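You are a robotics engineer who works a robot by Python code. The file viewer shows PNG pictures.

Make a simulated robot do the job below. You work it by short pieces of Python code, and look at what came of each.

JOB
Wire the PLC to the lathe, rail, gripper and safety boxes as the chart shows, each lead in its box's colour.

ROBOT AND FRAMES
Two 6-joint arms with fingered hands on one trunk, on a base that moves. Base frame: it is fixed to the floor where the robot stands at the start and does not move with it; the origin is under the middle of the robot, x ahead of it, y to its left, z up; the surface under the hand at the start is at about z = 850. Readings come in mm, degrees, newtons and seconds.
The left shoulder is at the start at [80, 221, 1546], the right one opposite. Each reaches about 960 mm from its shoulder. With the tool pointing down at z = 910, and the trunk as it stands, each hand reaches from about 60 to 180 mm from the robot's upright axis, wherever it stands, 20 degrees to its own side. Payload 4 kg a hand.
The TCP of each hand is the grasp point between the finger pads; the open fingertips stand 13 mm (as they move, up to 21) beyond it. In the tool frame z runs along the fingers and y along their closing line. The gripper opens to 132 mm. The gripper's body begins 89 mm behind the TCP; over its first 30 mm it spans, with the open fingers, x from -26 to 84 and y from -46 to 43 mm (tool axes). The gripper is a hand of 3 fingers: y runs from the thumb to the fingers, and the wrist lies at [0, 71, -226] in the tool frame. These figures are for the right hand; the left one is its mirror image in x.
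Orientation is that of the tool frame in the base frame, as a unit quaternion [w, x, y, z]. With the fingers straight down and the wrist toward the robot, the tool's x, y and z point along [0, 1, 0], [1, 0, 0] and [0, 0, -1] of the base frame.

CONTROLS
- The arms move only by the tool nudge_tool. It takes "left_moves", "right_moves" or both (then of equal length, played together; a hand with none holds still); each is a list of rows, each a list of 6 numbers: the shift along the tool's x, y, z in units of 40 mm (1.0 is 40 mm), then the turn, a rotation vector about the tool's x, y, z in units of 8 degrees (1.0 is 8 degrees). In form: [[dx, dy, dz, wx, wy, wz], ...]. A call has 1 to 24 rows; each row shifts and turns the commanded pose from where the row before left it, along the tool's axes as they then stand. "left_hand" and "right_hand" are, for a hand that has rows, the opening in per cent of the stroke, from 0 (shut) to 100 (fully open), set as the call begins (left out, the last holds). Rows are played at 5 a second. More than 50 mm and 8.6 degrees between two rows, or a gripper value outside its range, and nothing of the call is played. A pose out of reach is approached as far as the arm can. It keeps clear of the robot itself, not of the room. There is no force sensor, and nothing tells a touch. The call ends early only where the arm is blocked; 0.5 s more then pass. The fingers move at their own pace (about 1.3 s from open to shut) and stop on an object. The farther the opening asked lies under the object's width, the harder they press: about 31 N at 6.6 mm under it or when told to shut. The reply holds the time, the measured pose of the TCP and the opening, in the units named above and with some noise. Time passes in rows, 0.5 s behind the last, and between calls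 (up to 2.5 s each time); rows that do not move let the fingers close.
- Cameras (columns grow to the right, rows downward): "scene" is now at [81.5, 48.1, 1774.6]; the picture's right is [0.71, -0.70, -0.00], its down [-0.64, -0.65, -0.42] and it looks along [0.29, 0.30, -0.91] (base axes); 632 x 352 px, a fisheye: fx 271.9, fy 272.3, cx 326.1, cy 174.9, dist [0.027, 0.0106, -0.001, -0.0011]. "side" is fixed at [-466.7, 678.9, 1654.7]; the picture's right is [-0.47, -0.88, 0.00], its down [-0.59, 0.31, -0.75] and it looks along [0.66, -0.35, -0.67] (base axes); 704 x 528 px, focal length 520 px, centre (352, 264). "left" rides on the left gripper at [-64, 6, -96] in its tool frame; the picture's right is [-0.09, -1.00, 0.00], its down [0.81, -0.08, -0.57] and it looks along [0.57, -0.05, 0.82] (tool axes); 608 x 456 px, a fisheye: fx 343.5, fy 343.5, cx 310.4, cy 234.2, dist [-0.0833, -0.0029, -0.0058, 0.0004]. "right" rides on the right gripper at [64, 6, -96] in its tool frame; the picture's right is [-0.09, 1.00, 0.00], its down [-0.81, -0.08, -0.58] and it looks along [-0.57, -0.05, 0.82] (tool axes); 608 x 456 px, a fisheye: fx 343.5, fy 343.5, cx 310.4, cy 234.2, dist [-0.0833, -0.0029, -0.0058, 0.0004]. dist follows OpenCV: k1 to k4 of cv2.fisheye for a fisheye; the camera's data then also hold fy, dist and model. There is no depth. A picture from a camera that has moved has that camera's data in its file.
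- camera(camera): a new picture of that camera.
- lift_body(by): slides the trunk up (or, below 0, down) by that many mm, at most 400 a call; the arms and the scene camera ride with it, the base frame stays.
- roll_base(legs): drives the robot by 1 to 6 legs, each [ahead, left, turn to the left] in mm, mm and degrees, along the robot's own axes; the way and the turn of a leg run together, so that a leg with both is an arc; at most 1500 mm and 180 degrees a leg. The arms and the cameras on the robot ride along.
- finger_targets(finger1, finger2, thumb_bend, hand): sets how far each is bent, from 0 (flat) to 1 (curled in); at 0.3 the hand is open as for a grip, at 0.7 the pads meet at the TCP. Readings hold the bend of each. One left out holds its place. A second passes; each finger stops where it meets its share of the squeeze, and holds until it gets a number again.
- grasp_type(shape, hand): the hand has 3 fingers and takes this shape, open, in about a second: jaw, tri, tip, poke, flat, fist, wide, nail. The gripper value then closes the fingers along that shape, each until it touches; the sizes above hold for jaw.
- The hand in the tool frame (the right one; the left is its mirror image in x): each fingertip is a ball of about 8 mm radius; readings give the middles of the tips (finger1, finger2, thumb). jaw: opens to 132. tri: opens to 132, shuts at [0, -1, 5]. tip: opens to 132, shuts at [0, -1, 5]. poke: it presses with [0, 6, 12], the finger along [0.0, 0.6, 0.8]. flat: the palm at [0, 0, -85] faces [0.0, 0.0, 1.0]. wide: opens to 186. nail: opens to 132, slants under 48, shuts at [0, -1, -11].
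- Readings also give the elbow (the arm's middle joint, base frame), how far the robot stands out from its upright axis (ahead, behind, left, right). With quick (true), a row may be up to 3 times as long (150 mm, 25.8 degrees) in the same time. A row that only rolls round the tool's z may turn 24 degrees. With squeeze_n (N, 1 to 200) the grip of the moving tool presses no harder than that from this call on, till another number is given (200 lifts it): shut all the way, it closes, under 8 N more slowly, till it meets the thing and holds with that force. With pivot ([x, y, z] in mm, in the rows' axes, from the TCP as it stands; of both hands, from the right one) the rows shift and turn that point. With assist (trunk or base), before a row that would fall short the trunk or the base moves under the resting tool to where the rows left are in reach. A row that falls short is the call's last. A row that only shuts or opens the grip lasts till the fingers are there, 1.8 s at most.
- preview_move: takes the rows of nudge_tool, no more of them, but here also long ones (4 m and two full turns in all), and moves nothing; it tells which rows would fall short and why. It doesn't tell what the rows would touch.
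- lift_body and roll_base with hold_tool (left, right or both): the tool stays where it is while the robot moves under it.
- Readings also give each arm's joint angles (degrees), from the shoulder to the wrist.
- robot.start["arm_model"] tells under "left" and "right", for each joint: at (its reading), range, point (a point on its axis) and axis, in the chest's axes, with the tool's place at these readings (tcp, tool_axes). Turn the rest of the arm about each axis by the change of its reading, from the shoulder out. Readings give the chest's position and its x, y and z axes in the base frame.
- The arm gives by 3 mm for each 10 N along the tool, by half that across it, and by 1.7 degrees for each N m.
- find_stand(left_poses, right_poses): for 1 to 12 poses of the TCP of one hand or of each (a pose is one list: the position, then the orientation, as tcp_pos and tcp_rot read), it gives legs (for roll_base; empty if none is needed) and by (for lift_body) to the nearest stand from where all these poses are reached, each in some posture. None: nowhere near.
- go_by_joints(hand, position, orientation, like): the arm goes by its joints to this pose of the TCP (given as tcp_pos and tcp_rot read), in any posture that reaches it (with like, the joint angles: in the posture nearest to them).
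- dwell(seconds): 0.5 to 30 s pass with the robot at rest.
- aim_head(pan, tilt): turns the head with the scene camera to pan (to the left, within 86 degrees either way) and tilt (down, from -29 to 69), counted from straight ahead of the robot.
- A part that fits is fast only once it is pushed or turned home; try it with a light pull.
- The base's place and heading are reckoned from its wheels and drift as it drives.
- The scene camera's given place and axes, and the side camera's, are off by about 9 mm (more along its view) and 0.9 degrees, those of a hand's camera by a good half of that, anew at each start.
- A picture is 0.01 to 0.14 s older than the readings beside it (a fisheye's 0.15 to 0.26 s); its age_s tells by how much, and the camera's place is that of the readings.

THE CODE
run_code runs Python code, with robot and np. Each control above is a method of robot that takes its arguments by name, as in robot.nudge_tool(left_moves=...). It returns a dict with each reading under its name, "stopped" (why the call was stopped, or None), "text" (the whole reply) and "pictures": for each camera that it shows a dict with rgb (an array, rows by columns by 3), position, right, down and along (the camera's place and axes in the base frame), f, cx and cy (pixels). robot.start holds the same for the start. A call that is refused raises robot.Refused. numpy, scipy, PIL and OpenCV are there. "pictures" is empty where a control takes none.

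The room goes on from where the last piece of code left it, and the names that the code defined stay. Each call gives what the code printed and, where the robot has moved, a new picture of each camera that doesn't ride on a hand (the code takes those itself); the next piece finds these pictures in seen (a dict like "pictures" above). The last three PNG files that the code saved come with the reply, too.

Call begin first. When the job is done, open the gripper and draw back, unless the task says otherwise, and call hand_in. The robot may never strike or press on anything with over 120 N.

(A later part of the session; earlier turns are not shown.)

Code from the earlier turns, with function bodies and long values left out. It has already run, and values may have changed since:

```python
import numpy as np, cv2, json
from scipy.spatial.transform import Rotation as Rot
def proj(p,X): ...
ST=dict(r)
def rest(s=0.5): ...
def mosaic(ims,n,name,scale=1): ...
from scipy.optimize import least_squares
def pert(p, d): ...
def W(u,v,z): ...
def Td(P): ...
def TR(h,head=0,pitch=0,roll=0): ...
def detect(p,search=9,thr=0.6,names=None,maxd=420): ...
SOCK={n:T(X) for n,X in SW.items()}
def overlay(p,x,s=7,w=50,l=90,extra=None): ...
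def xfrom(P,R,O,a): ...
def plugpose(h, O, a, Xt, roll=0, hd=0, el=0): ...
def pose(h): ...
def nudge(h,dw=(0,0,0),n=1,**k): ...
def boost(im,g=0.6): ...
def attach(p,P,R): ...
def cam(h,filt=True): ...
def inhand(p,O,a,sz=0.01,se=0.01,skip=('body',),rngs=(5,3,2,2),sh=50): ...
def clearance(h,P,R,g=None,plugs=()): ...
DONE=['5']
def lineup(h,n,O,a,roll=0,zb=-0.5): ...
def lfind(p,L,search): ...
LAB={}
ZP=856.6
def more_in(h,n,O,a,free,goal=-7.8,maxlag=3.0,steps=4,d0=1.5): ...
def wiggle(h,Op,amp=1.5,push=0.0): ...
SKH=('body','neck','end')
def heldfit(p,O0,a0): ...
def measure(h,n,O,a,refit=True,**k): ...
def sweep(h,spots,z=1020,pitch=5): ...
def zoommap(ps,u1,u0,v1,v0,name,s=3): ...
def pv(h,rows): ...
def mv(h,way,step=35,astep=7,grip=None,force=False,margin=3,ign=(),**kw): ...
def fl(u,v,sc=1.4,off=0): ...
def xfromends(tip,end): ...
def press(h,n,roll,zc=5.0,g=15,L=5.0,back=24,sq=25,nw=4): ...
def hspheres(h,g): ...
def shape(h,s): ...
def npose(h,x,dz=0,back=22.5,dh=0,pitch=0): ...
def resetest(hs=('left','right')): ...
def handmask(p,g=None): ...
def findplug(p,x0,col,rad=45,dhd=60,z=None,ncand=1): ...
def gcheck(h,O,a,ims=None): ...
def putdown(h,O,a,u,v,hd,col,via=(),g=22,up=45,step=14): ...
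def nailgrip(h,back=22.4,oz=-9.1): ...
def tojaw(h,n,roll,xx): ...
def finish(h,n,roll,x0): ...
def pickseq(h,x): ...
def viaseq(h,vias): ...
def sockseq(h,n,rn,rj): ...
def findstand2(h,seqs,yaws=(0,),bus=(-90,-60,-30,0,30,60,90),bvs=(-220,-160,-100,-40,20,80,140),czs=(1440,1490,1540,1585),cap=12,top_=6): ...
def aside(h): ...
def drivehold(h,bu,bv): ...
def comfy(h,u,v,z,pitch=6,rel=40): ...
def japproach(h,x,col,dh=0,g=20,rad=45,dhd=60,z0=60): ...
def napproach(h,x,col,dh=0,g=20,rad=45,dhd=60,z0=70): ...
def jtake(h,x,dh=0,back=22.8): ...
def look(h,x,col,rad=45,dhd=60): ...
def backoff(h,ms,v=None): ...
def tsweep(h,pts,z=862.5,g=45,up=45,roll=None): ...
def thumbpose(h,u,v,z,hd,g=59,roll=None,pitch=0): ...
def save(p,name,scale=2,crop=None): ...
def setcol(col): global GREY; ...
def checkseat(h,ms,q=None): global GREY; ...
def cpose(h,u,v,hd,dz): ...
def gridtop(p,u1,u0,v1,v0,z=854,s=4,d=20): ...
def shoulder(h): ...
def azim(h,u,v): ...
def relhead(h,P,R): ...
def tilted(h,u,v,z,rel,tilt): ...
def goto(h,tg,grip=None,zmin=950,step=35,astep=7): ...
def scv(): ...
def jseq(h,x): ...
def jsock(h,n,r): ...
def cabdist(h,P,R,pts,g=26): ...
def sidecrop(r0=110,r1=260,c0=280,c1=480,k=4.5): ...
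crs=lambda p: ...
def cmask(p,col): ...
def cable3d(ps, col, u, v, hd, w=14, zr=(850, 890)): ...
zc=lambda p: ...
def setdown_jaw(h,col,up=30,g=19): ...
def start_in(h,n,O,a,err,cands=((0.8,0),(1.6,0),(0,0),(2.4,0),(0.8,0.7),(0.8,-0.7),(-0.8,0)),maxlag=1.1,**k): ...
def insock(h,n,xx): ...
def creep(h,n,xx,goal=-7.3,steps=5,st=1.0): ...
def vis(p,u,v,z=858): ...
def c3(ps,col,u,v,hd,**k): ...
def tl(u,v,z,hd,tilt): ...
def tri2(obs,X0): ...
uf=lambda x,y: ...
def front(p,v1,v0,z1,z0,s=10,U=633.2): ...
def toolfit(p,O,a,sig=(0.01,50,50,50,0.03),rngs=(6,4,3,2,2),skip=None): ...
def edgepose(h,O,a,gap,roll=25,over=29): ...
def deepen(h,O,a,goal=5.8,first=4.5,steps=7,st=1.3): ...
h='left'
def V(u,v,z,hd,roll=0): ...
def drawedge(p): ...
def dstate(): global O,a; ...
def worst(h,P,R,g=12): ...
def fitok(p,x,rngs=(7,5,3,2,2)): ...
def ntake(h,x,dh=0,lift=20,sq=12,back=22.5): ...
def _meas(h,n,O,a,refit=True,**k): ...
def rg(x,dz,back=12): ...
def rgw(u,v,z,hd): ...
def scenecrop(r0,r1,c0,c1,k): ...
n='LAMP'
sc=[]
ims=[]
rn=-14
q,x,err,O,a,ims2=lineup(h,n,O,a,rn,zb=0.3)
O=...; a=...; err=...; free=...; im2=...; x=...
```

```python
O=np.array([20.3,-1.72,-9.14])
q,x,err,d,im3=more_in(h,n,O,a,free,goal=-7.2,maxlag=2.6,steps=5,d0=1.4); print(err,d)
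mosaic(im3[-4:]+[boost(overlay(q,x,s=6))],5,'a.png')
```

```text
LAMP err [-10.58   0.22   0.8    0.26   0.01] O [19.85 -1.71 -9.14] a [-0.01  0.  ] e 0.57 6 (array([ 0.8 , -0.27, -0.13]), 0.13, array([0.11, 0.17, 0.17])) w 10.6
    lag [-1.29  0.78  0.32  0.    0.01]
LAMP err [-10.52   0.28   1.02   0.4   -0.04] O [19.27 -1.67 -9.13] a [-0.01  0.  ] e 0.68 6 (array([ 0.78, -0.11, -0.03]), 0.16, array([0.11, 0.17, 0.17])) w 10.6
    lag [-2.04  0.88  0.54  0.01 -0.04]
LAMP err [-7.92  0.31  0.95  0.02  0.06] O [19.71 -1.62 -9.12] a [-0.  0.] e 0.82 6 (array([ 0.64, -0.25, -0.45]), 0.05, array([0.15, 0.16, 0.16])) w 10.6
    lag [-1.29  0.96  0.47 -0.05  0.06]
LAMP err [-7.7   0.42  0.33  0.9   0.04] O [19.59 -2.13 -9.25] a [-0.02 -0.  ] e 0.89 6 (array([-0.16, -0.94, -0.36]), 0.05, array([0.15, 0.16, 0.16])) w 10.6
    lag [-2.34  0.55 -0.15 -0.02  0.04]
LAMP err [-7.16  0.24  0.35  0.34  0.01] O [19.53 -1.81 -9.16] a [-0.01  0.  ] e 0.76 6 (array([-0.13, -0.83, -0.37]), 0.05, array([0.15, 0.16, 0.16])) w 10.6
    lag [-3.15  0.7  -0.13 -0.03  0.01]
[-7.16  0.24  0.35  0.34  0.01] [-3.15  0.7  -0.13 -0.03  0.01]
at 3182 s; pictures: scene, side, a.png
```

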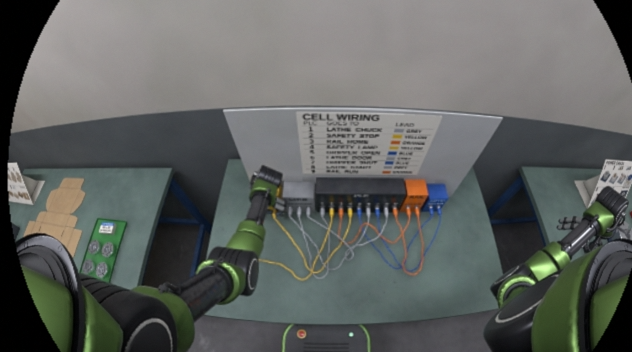

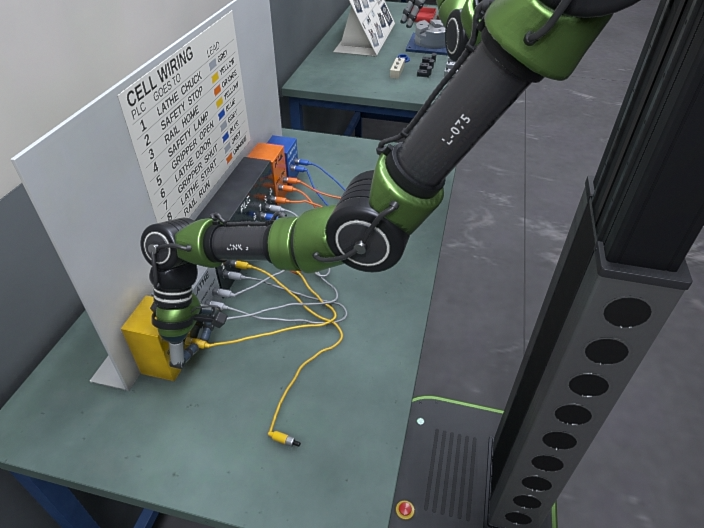

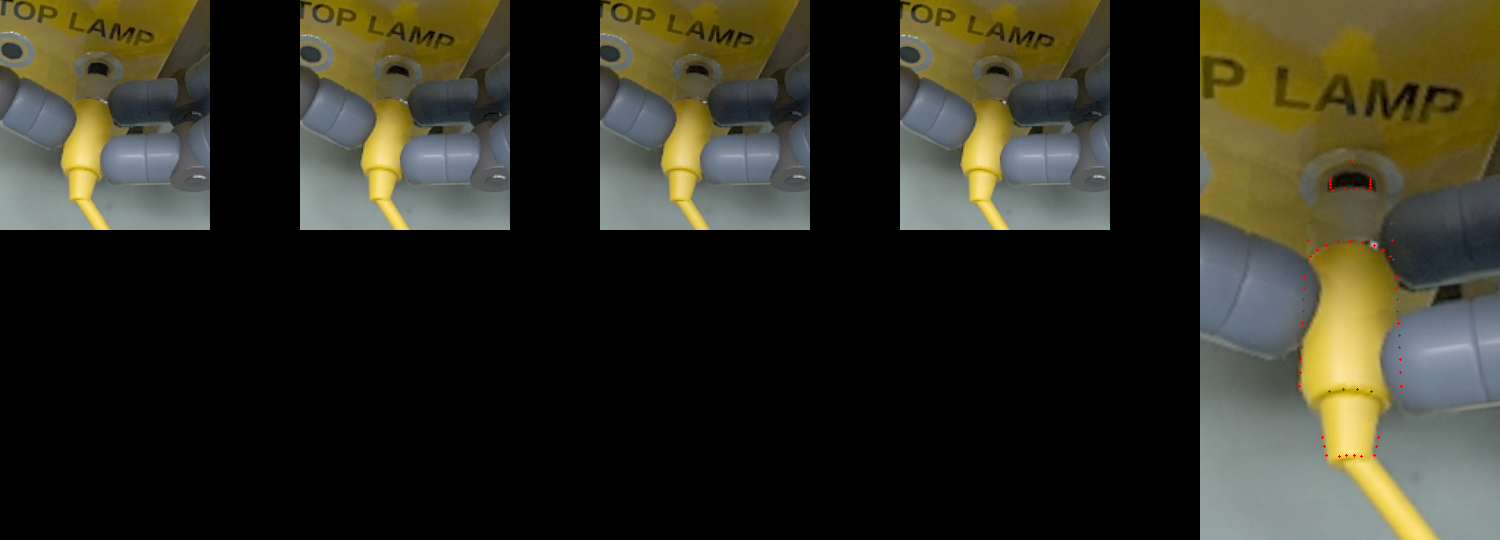

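```python
O1=np.array([19.6,-1.75,-9.15]); a1=np.array([1,0,0.])
wiggle(h,O1+a1*10,amp=1.2,push=0.0); rest(); q,x,err,O2,a2=measure(h,n,O1,a1,sp=2); i0=boost(overlay(q,x,s=6))
d=xfrom(q['P'],q['R'],O,a)-xfrom(*pose(h),O,a)-free; print('lag',d)
nudge(h,(min(0,d[0]+0.6),0,0),contact=True)
x1,im=tojaw(h,n,-10,np.r_[SOCK[n]+[err[0]+0.3,0,0],0,1]); mosaic([i0,im],2,'a.png')
```

```text
LAMP err [-7.04  0.2   0.89  0.31  0.07] O [18.73 -1.69 -9.14] a [-0.01 -0.  ] e 0.80 6 (array([ 0.45, -0.43, -0.25]), 0.05, array([0.15, 0.16, 0.17])) w 10.6
lag [-2.22  0.78  0.41 -0.12 -0.08]
let go [-5.07  0.06 -0.18  0.22  2.61] 0.29
at 3195 s; pictures: scene, side, a.png
```

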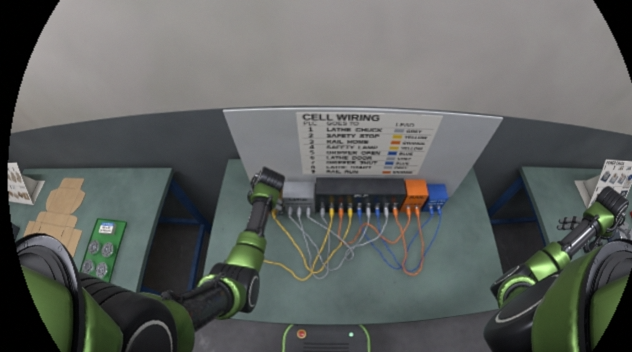

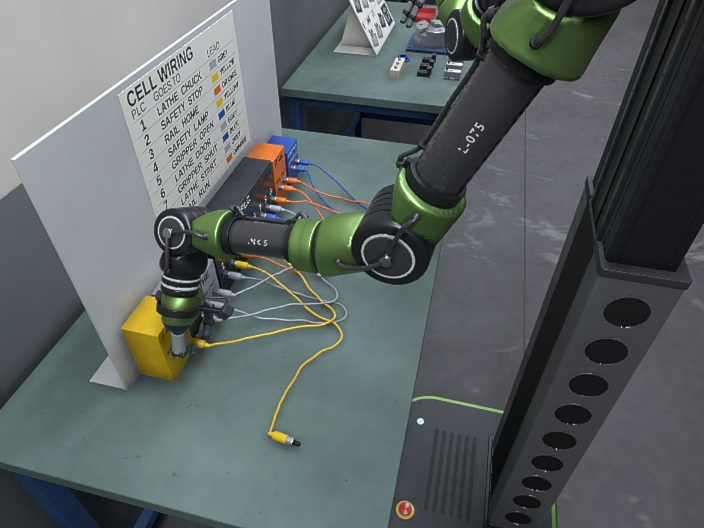

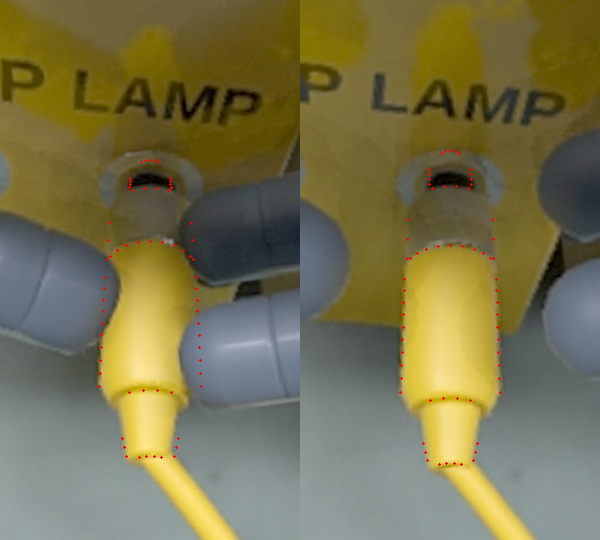

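```python
q,xx,O,a,free,ims=finish(h,n,-10,x1); mosaic(ims,6,'a.png'); print(DONE)
if n in DONE: im=backoff(h,['LAMP','DOOR'],v=270); save(im,'b.png',1.5)
```

```text
free plug [-5.17 -0.03 -0.22  0.07  2.57] 0.29
before closing [-5.28  0.02 -0.27  0.14  2.45] 0.28 (array([22.66, -0.6 ,  7.19]), array([ 1.  , -0.02,  0.08]))
closed [-5.23  0.19 -0.07 -0.93  1.05] 0.23 [23.   -0.76  6.59] [ 0.99 -0.01  0.11] 11.7
  plug [-5.11  0.36 -0.63 -0.06 -0.03] e 0.34 slip -0.40 lag [-3.67  0.11 -0.93] w 11.9 9
  plug [-1.42  0.34 -0.76 -0.63  0.11] e 0.35 slip -0.20 lag [-2.81  0.37 -1.12] w 12.0 8
  plug [ 0.74  0.26 -0.62 -0.6  -0.05] e 0.33 slip 0.06 lag [-3.4   0.19 -0.91] w 12.1 9
  plug [ 0.9   0.26 -1.11 -0.61 -0.25] e 0.37 slip 0.03 lag [-5.09 -0.07 -1.31] w 12.5 8
  plug [ 0.45  0.36 -0.7  -0.47  0.23] e 0.24 slip 0.20 lag [ 0.55 -0.02 -0.18] w 12.5 8
  plug [ 0.64  0.3  -1.42 -0.8  -0.09] e 0.33 slip -0.15 lag [-4.24  0.02 -0.77] w 12.1 8
SEATED LAMP [-0.47  0.1   0.01 -0.11  0.02] 0.39
['5', 'OPEN', '6', '7', 'SHUT', '4', '3', 'HOME', '8', '9', 'RUN', '2', '1', 'START', 'CHUCK', 'DOOR', 'LAMP']
seat {'LAMP': (-0.31, 0.3), 'DOOR': (-0.08, 0.3)}
at 3225 s; pictures: scene, side, a.png, b.png
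```

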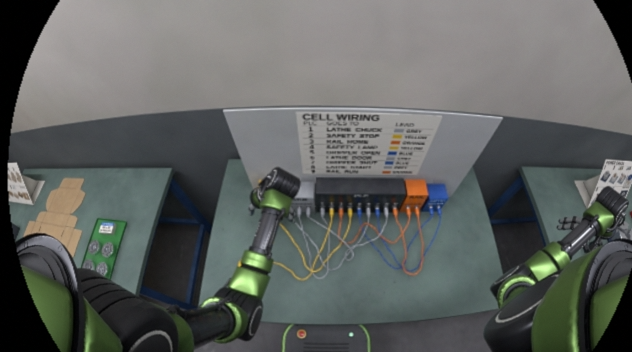

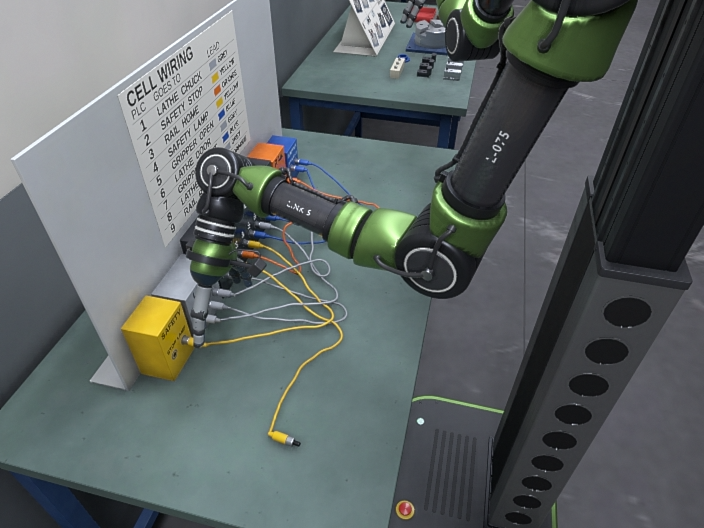

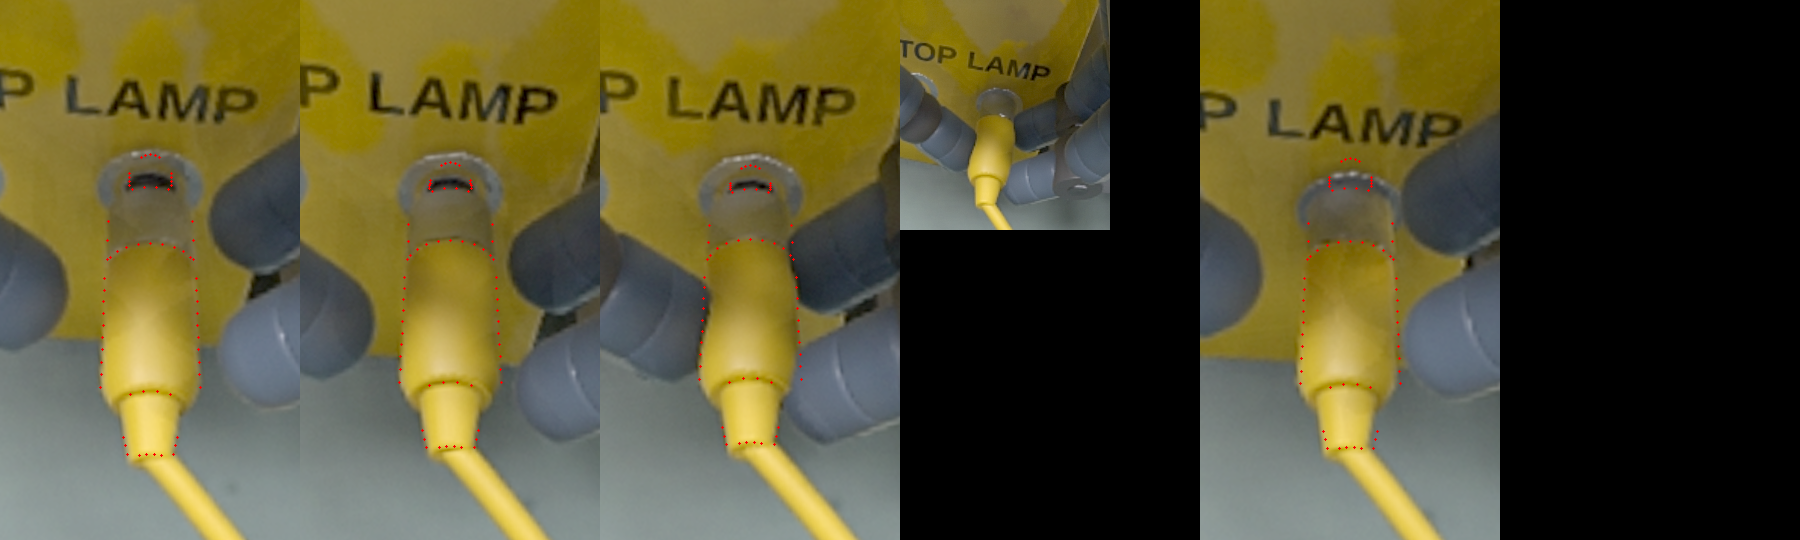

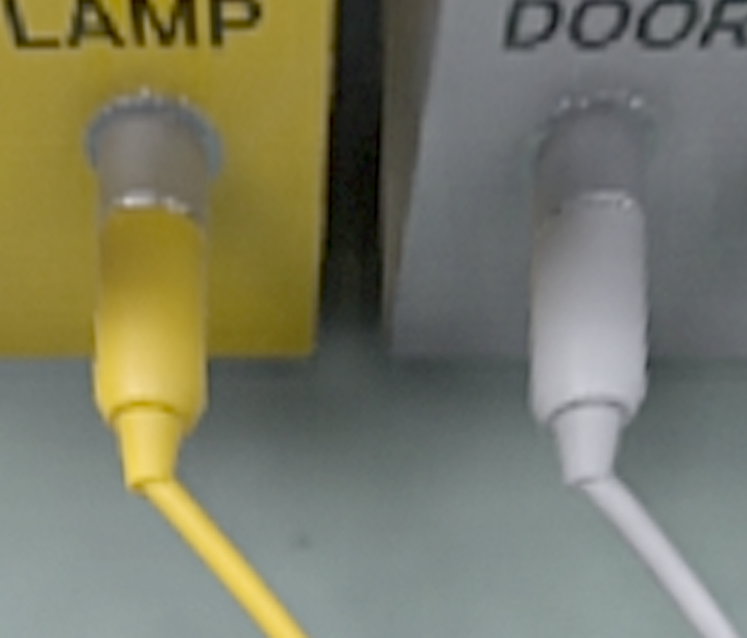

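```python
setcol('y'); goto(h,(W(570,290,965),TR(h,0,8)),grip=15)
q,xx,ims=press(h,'LAMP',-10,L=6.0,nw=2)
im=backoff(h,['LAMP','DOOR'],v=270); save(im,'a.png',1.5)
n='STOP'
x,p=napproach(h,np.array([381,407,ZP,172,0.]),'y',g=19,rad=30,dhd=30)
```

```text
before LAMP [-0.39  0.17  0.01 -0.22  0.04] 0.34 8
at grip, off [-0.5  -0.1  -0.09]
closed [24.38 -0.97  6.71] [ 1.   -0.    0.08] 11.2 [-0.31 -0.27 -0.07]
  plug [ 1.18  0.15 -0.24  0.66  0.01] e 0.31 slip 1.21 lag [-3.44 -0.39 -0.31] w 11.3 8
  plug [ 1.34 -0.25 -1.19 -0.3  -0.38] e 0.27 slip 0.91 lag [-4.95 -0.14 -1.09] w 11.3 8
  plug [ 1.39 -0.13 -1.06 -0.28 -0.35] e 0.23 slip 0.80 lag [-5.84 -0.19 -0.97] w 11.1 8
after LAMP [ 0.36 -0.03  0.02 -0.   -0.01] 0.33
seat {'LAMP': (0.43, 0.32), 'DOOR': (-0.14, 0.27)}
look [379.27 403.78 856.6  173.01   0.  ] score 1.61 e 0.26
at 3261 s; pictures: scene, side, a.png, b.png
```

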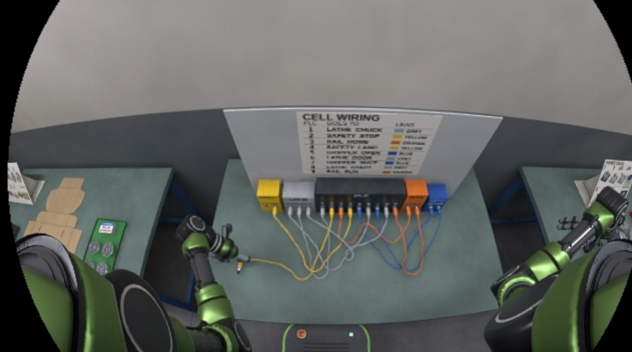

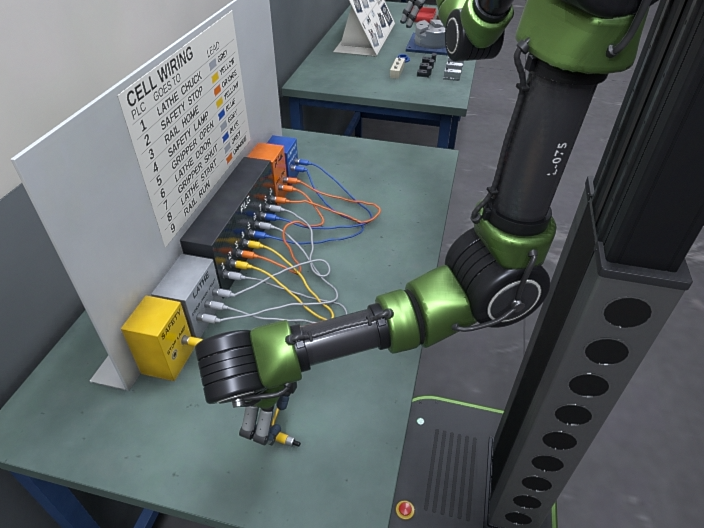

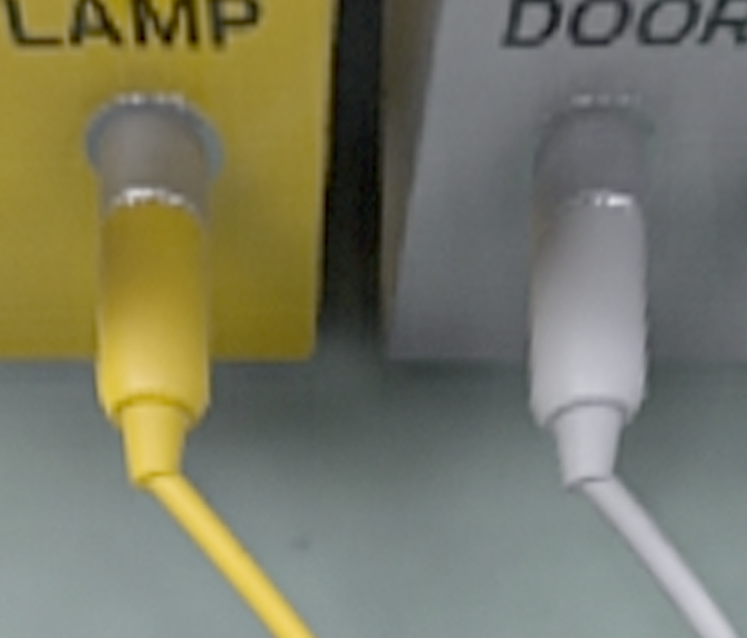

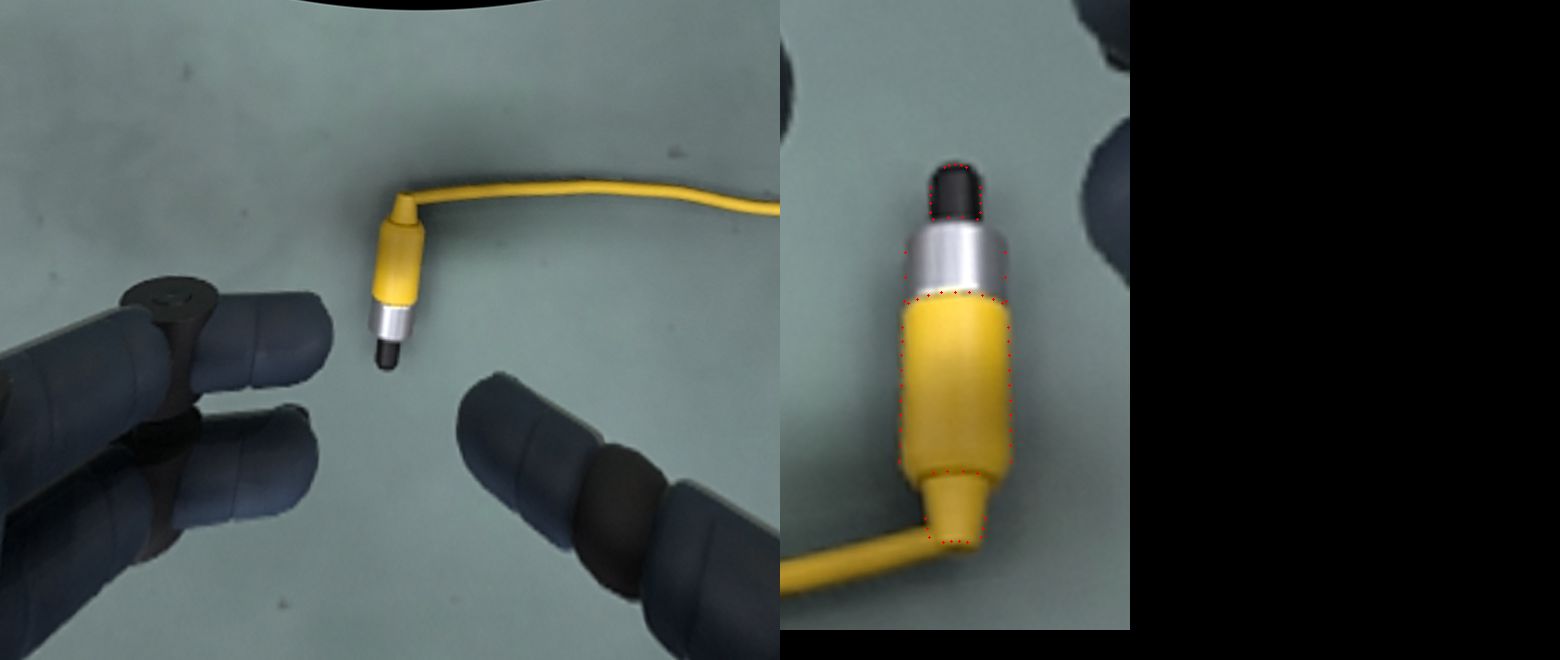

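```python
O,a,ims=ntake(h,x,back=22); mosaic(ims,4,'a.png')
```

```text
O [22.38  0.3  -9.19] a [ 1. -0. -0.] e 0.38 z 848.6
held [23.43 -1.55 -9.2 ] [ 1. -0. -0.] 0.43 14.1
lifted [23.09 -1.25 -9.2 ] [ 1.  0. -0.] 0.53 11.8
at 3271 s; pictures: scene, side, a.png
```

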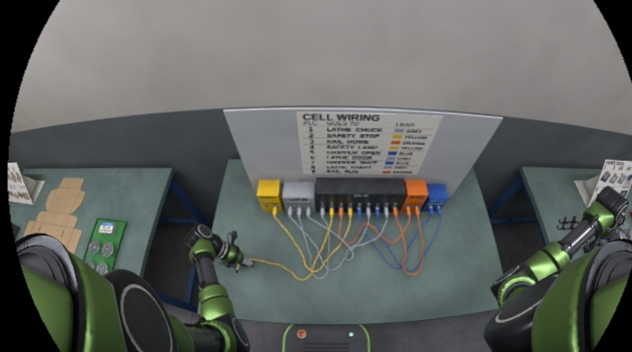

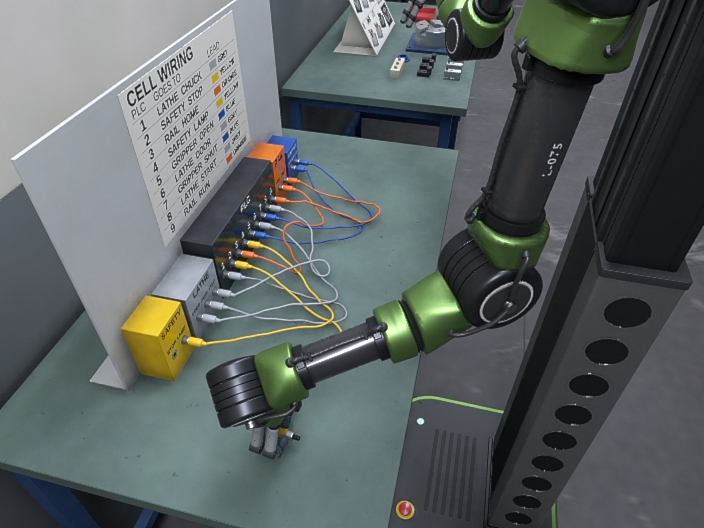

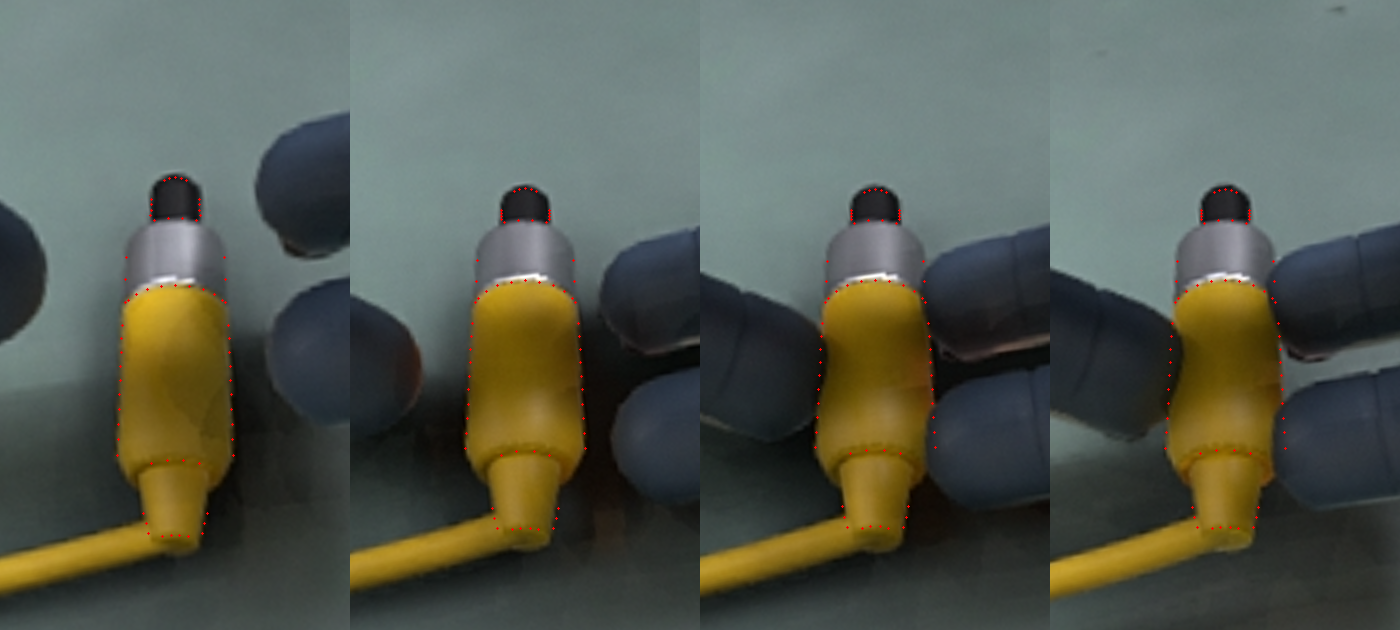

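```python
sc=[]; ims=[]
for w in ([tl(410,400,905,152,15)],[tl(440,395,950,108,35)],[tl(485,375,960,62,25)],[V(550,338,935,18,-15)]):
    mv(h,w,step=12,astep=4); O,a,ok=gcheck(h,O,a,ims); sc.append(scenecrop(190,320,200,420,3.6))
    if ST[h+'_grip_width']<9.5: break
mosaic(sc,2,'a.png')
print([{k:round(float(v),1) for k,v in clearance(h,*plugpose(h,O,a,SOCK[n]+[-6,0,0],r),12,DONE).items()} for r in (-24,-27,-30)])
```

```text
grip [23.04 -1.27 -9.19] [1.   0.01 0.  ] e 0.74 w 11.8 at [387.42 408.19 909.77 150.84 -10.34]
  grip [22.73 -1.44 -9.31] [1. 0. 0.] e 0.60 w 11.2 at [428.29 414.99 956.22 107.39  -0.95]
  grip [22.69 -1.41 -9.31] [1.   0.01 0.  ] e 0.82 w 11.2 at [488.6  395.07 975.11  64.49  15.6 ]
  grip [22.77 -1.54 -9.34] [ 1.   -0.01 -0.  ] e 0.67 w 11.6 at [550.96 338.21 934.78  18.52   0.06]
[{'box': 5.9, 'board': 28.5, 'table': 37.8, 'plug': 2.8}, {'box': 5.9, 'board': 28.5, 'table': 36.7, 'plug': 4.4}, {'box': 5.9, 'board': 28.5, 'table': 34.9, 'plug': 5.7}]
at 3284 s; pictures: scene, side, a.png
```

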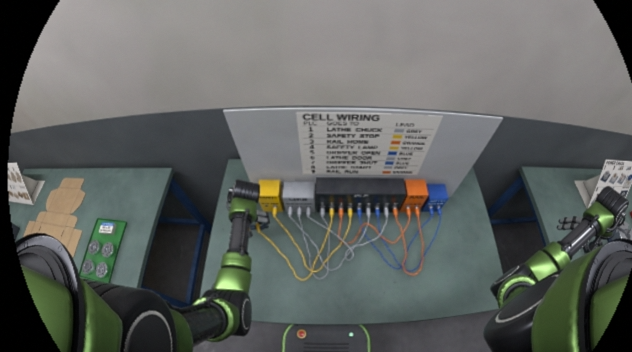

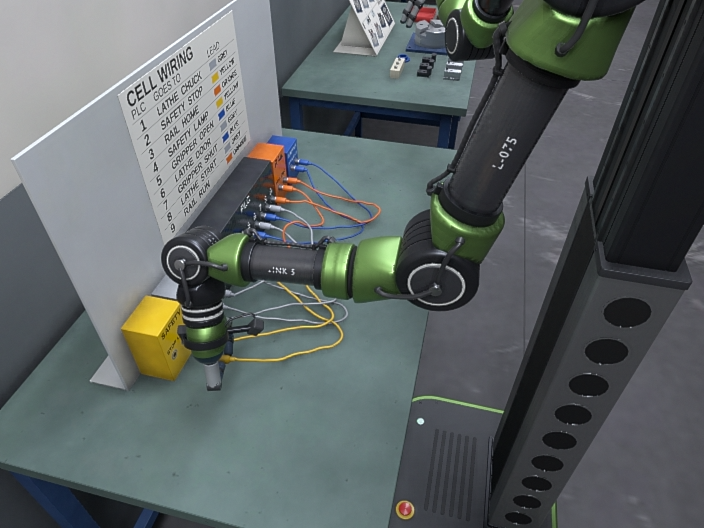

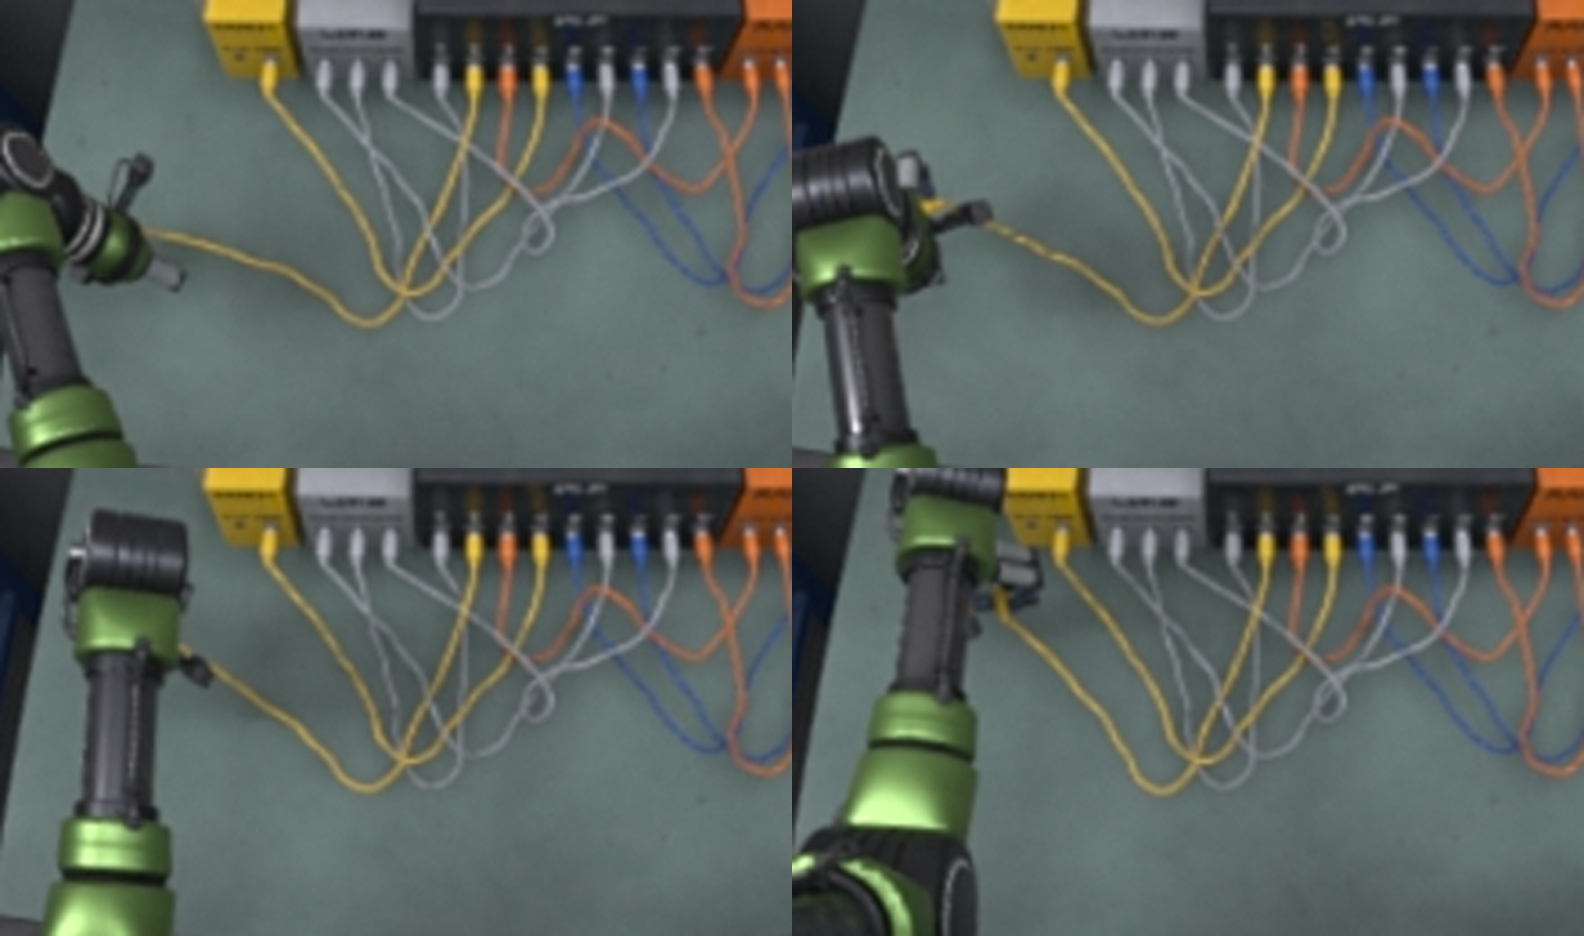

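```python
def pnp(p,sp=1.0,sr=0.15,search=6,names=None,thr=0.65,maxd=330):
    names=[m for m in SOCK if m not in DONE] if names is None else names
    o=detect(p,search=search,thr=thr,names=names,maxd=maxd) if names else {}; X={k:SOCK[k] for k in o}
    for k,L in LAB.items():
        Xw=W(*L['X']); uv=proj(p,Xw[None])[0]
        if 20<uv[0]<588 and 20<uv[1]<436 and np.linalg.norm(Xw-p['position'])<maxd:
            uv,s_=lfind(p,L,search)
            if s_>0.82: o[k]=(uv,s_); X[k]=L['X']
    if not o: return p,o,None
    X=np.array([W(*X[k]) for k in o]); uv=np.array([v[0] for v in o.values()]); sg=np.array([0.3 if k[0]=='t' else 0.2 for k in o])[:,None]
    s=least_squares(lambda d:np.r_[((proj(pert(p,d),X)-uv)/sg).ravel(),d[:3]/sp,d[3:]/sr],np.zeros(6),loss='soft_l1')
    q=attach(p,p['P']+s.x[:3],Rot.from_rotvec(np.radians(s.x[3:])).as_matrix()@p['R'])
    sd=np.sqrt(np.diag(np.linalg.inv(s.jac.T@s.jac)))
    return q,o,dict(d=Td(s.x[:3]),r=Td(s.x[3:]),rms=round(float(s.fun[:-6].std()*0.25),2),sd=sd[:3])
def _meas(h,n,O,a,refit=True,**k):
    p=cam(h); near=xfrom(p['P'],p['R'],O,a)[0]>SOCK[n][0]-21
    q,o,inf=pnp(p,names=[m for m in SOCK if m not in DONE and not(near and m==n)],**k)
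    if refit: O,a,x,e=inhand(q,O,a,skip=SKH)
    else: x=xfrom(q['P'],q['R'],O,a); e=0
    err=x-np.r_[SOCK[n],0,0]
    print(n,'err',err,'O',O,'a',a[1:],'e %.2f'%e,list(o),inf and (inf['d'],inf['rms'],inf['sd']),'w',ST[h+'_grip_width'])
    return q,x,err,O,a
rn=-26
mv(h,[plugpose(h,O,a,SOCK[n]+[-60,5,14],rn)],step=18,astep=5)
q,x,err,O,a,ims2=lineup(h,n,O,a,rn,zb=0.3); mosaic(ims2,3,'a.png')
```

```text
STOP err [-41.9    1.52  -0.49   0.3    0.09] O [22.57 -1.59 -9.37] a [-0.01 -0.01] e 0.64 ['STOP', 'tSTOP', 'tLAMP', 'tSTART', 't1', 't2', 'tLATHEa', 'tLATHEb'] (array([0.86, 0.53, 0.3 ]), 0.12, array([0.26, 0.25, 0.28])) w 11.7
STOP err [-25.72   0.13   0.09  -0.3    0.02] O [22.01 -1.82 -9.48] a [-0. -0.] e 0.57 ['STOP', 'tSTOP', 'tSTART', 't1', 'tLATHEa', 'tLATHEb'] (array([ 1.43,  0.39, -0.66]), 0.13, array([0.28, 0.26, 0.29])) w 11.5
STOP err [-17.38  -0.48   0.45   0.08   0.12] O [22.37 -1.82 -9.48] a [-0.01 -0.  ] e 0.62 ['tSTOP', 'tSTART', 't1', 't2', 'tLATHEa', 'tLATHEb'] (array([ 1.21,  0.25, -0.29]), 0.04, array([0.33, 0.23, 0.27])) w 11.5
at 3289 s; pictures: scene, side, a.png
```

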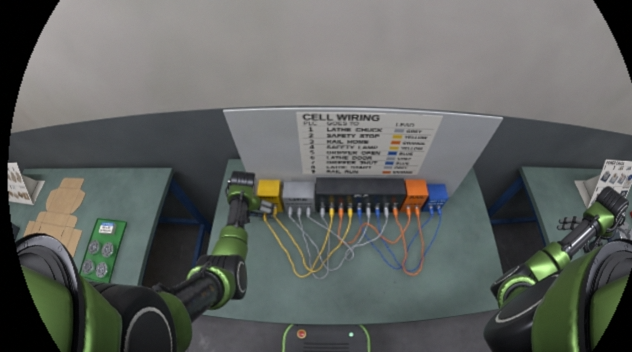

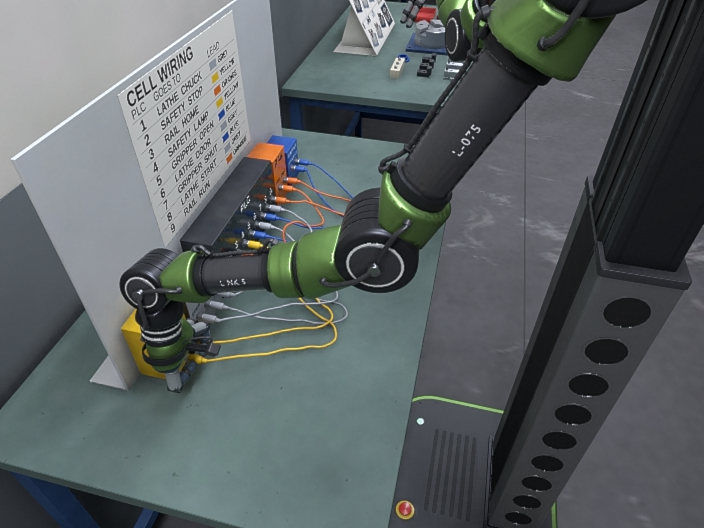

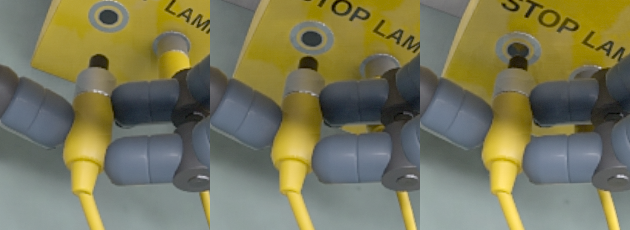

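```python
q,x,err,O,a,im2,free=start_in(h,n,O,a,err,cands=((0.4,0),(1.2,0),(-0.4,0),(2.0,0),(-1.2,0),(0.4,0.7),(0.4,-0.7)),maxlag=1.6); im3=[]
if err[0]>-12.6:
    q,x,err,d,im3=more_in(h,n,O,a,free,goal=-7.6,maxlag=2.6,steps=5,d0=1.4); print(err,d)
mosaic((im2+im3)[-4:]+[boost(overlay(q,x,s=6))],5,'a.png')
```

```text
try 0.4 0
STOP err [-16.1    0.73   0.61  -0.41   0.14] O [22.38 -1.85 -9.49] a [-0.  0.] e 0.62 ['tSTOP', 'tSTART', 't1', 't2', 'tLATHEa', 'tLATHEb'] (array([1.21, 0.48, 0.05]), 0.06, array([0.33, 0.23, 0.27])) w 11.5
STOP err [-16.04  -0.17   0.04   0.34   0.12] O [22.51 -1.96 -9.55] a [-0.01 -0.01] e 0.58 ['tSTOP', 'tSTART', 't1', 't2', 'tLATHEa', 'tLATHEb'] (array([ 1.12,  0.08, -0.11]), 0.04, array([0.32, 0.22, 0.26])) w 11.1
STOP err [-13.67   0.1   -0.09   0.62   0.13] O [22.65 -1.97 -9.55] a [-0.02 -0.01] e 0.64 ['tSTOP', 'tSTART', 't1', 't2', 'tLATHEa', 'tLATHEb'] (array([ 1.36,  0.63, -0.56]), 0.04, array([0.33, 0.22, 0.26])) w 11.1
    lag [ 0.59  0.25 -0.13 -0.01  0.01]
STOP err [-12.76   0.06   0.12   0.51   0.17] O [22.51 -1.89 -9.51] a [-0.02 -0.01] e 0.55 ['tSTOP', 'tSTART', 't1', 'tLATHEa', 'tLATHEb'] (array([ 1.47,  0.71, -0.41]), 0.04, array([0.34, 0.23, 0.27])) w 11.4
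    lag [ 0.44  0.29  0.08 -0.03  0.04]
STOP err [-11.74   0.27  -0.16   0.53   0.12] O [22.49 -1.91 -9.52] a [-0.02 -0.01] e 0.53 ['tSTOP', 'tSTART', 't1', 't2', 'tLATHEa', 'tLATHEb'] (array([ 1.64, -0.13, -0.63]), 0.04, array([0.33, 0.21, 0.26])) w 11.4
    lag [ 0.28  0.49 -0.2   0.   -0.01]
STOP err [-10.8    0.29   0.21   0.42   0.13] O [22.49 -1.86 -9.5 ] a [-0.02 -0.01] e 0.76 ['tSTOP', 'tSTART', 't1', 'tLATHEa', 'tLATHEb'] (array([ 1.51,  0.92, -0.28]), 0.04, array([0.34, 0.22, 0.27])) w 11.4
    lag [ 0.02  0.56  0.17 -0.04  0.  ]
STOP err [-9.72  0.09  0.05  0.74  0.1 ] O [22.69 -2.03 -9.58] a [-0.02 -0.01] e 0.72 ['tSTOP', 'tSTART', 't1', 't2', 'tLATHEa', 'tLATHEb'] (array([ 1.16,  0.61, -0.38]), 0.04, array([0.33, 0.21, 0.26])) w 11.4
    lag [-0.5   0.17  0.01  0.04 -0.02]
STOP err [-9.76  0.33  0.39  0.65  0.1 ] O [22.14 -2.09 -9.61] a [-0.02 -0.01] e 0.67 ['tSTOP', 'tSTART', 't1', 't2', 'tLATHEa', 'tLATHEb'] (array([ 0.41,  0.47, -0.19]), 0.04, array([0.33, 0.21, 0.26])) w 11.4
    lag [-1.4   0.34  0.35  0.03 -0.02]
STOP err [-8.48 -0.17 -0.19  0.29  0.07] O [22.25 -1.6  -9.37] a [-0.01 -0.01] e 0.61 ['tSTOP', 'tSTART', 't1', 't2', 'tLATHEa', 'tLATHEb'] (array([ 0.56,  0.18, -0.48]), 0.04, array([0.33, 0.21, 0.26])) w 11.7
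    lag [-1.62  0.39 -0.23  0.   -0.05]
STOP err [-8.48 -0.55 -0.36  1.31 -0.09] O [21.75 -1.77 -9.45] a [-0.03 -0.02] e 0.62 ['tSTOP', 'tSTART', 't1', 't2', 'tLATHEa', 'tLATHEb'] (array([-0.17, -0.01, -0.39]), 0.04, array([0.32, 0.2 , 0.25])) w 11.9
    lag [-2.52 -0.18 -0.4  -0.33 -0.21]
STOP err [-6.73 -0.29  0.    1.28  0.01] O [21.72 -1.8  -9.47] a [-0.03 -0.02] e 0.58 ['tSTOP', 'tSTART', 't1', 't2', 'tLATHEa', 'tLATHEb'] (array([-0.13,  0.09, -0.06]), 0.05, array([0.32, 0.2 , 0.26])) w 11.8
    lag [-2.14  0.04 -0.04 -0.35 -0.12]
[-6.73 -0.29  0.    1.28  0.01] [-2.14  0.04 -0.04 -0.35 -0.12]
at 3302 s; pictures: scene, side, a.png
```

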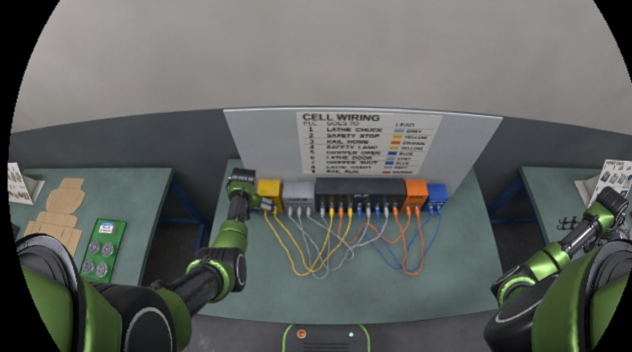

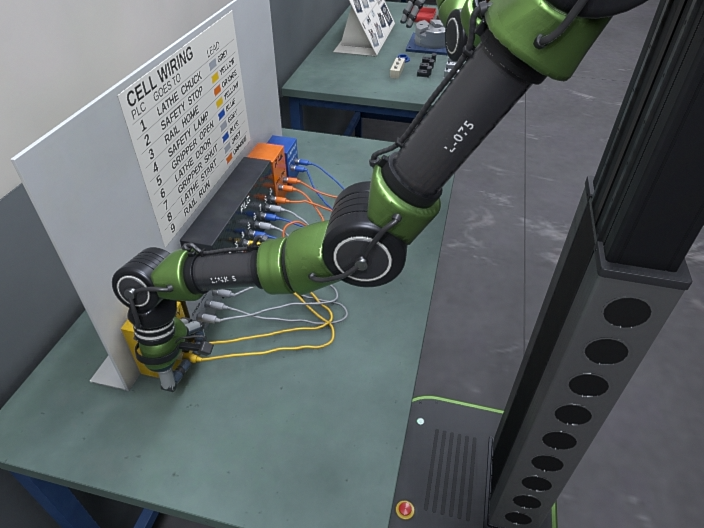

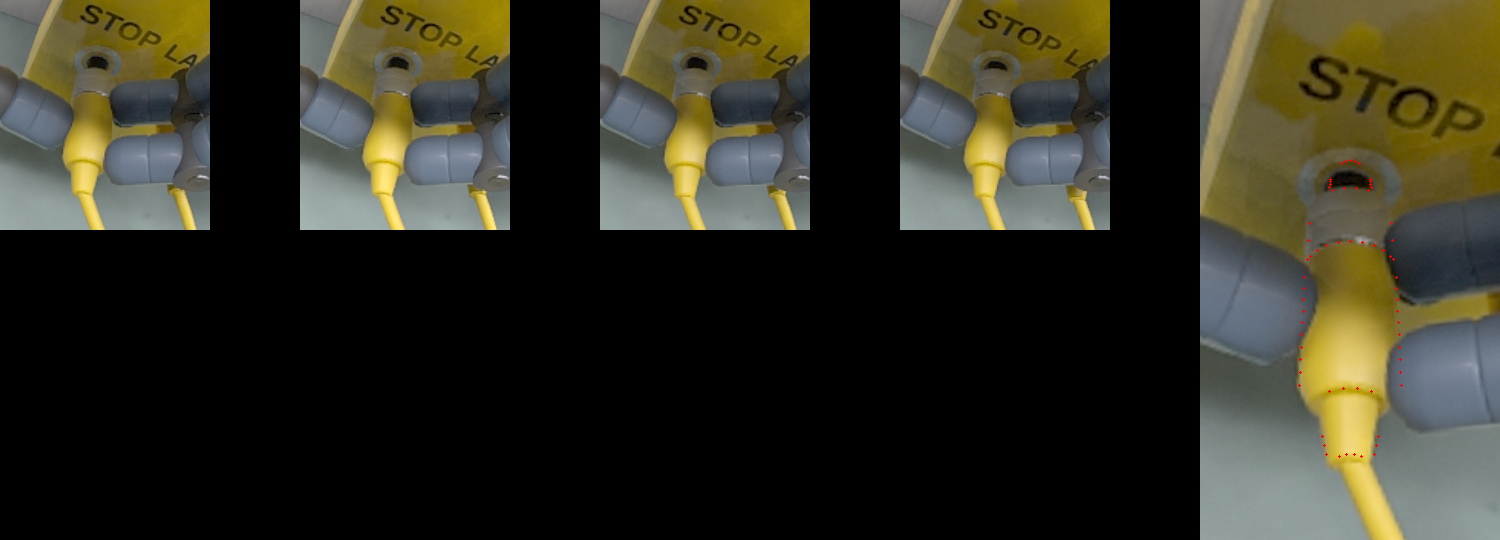

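```python
_pnp0=pnp
def pnp(p,names=None,**k): return _pnp0(p,names=[],**k)   # every socket now holds a plug: labels only
nudge(h,(min(0,d[0]+0.3),d[1]*.7,d[2]*.7),contact=True)
x1,im=tojaw(h,n,-20,np.r_[SOCK[n]+[err[0]+0.5,0,0],0,1])
q,xx,O,a,free,ims=finish(h,n,-20,x1); mosaic([im]+ims,6,'a.png'); print(DONE)
if n in DONE: im=backoff(h,['STOP','LAMP','DOOR'],v=285); save(im,'b.png',1.5)
```

```text
let go [-6.2  -0.02 -0.24  2.11  2.62] 0.31
free plug [-6.03 -0.09 -0.31  2.16  2.85] 0.29
before closing [-6.05 -0.08 -0.39  2.24  3.06] 0.25 (array([23.01, -0.55,  6.86]), array([ 1.  , -0.03,  0.07]))
closed [-6.01  0.05 -0.17  0.01  1.78] 0.24 [23.23 -0.53  6.58] [ 0.99 -0.    0.11] 12.3
  plug [-5.14  0.1  -0.38 -0.09  0.33] e 0.28 slip -0.39 lag [-2.88  0.08 -0.41] w 12.3 7
  plug [-2.24  0.39 -0.4   0.01  0.27] e 0.28 slip -0.74 lag [-3.01 -0.32 -0.41] w 11.8 8
  plug [ 0.36  0.35 -0.1   0.16  0.18] e 0.31 slip -0.72 lag [-3.71 -0.52 -0.07] w 11.8 8
  plug [ 0.58  0.33 -0.47  0.03  0.09] e 0.32 slip -0.81 lag [-4.98 -0.64 -0.41] w 12.4 8
  plug [ 0.48  0.21 -0.18 -0.02  0.49] e 0.25 slip -0.46 lag [ 0.73 -0.39 -0.  ] w 12.4 7
  plug [ 0.59  0.03 -0.56 -0.17  0.08] e 0.26 slip -0.80 lag [-4.34 -0.51 -0.21] w 12.5 7
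SEATED STOP [ 0.18  0.15 -0.02 -0.16  0.04] 0.29
['5', 'OPEN', '6', '7', 'SHUT', '4', '3', 'HOME', '8', '9', 'RUN', '2', '1', 'START', 'CHUCK', 'DOOR', 'LAMP', 'STOP']
seat {'STOP': (0.17, 0.32), 'LAMP': (0.25, 0.34), 'DOOR': (0.01, 0.29)}
at 3341 s; pictures: scene, side, a.png, b.png
```

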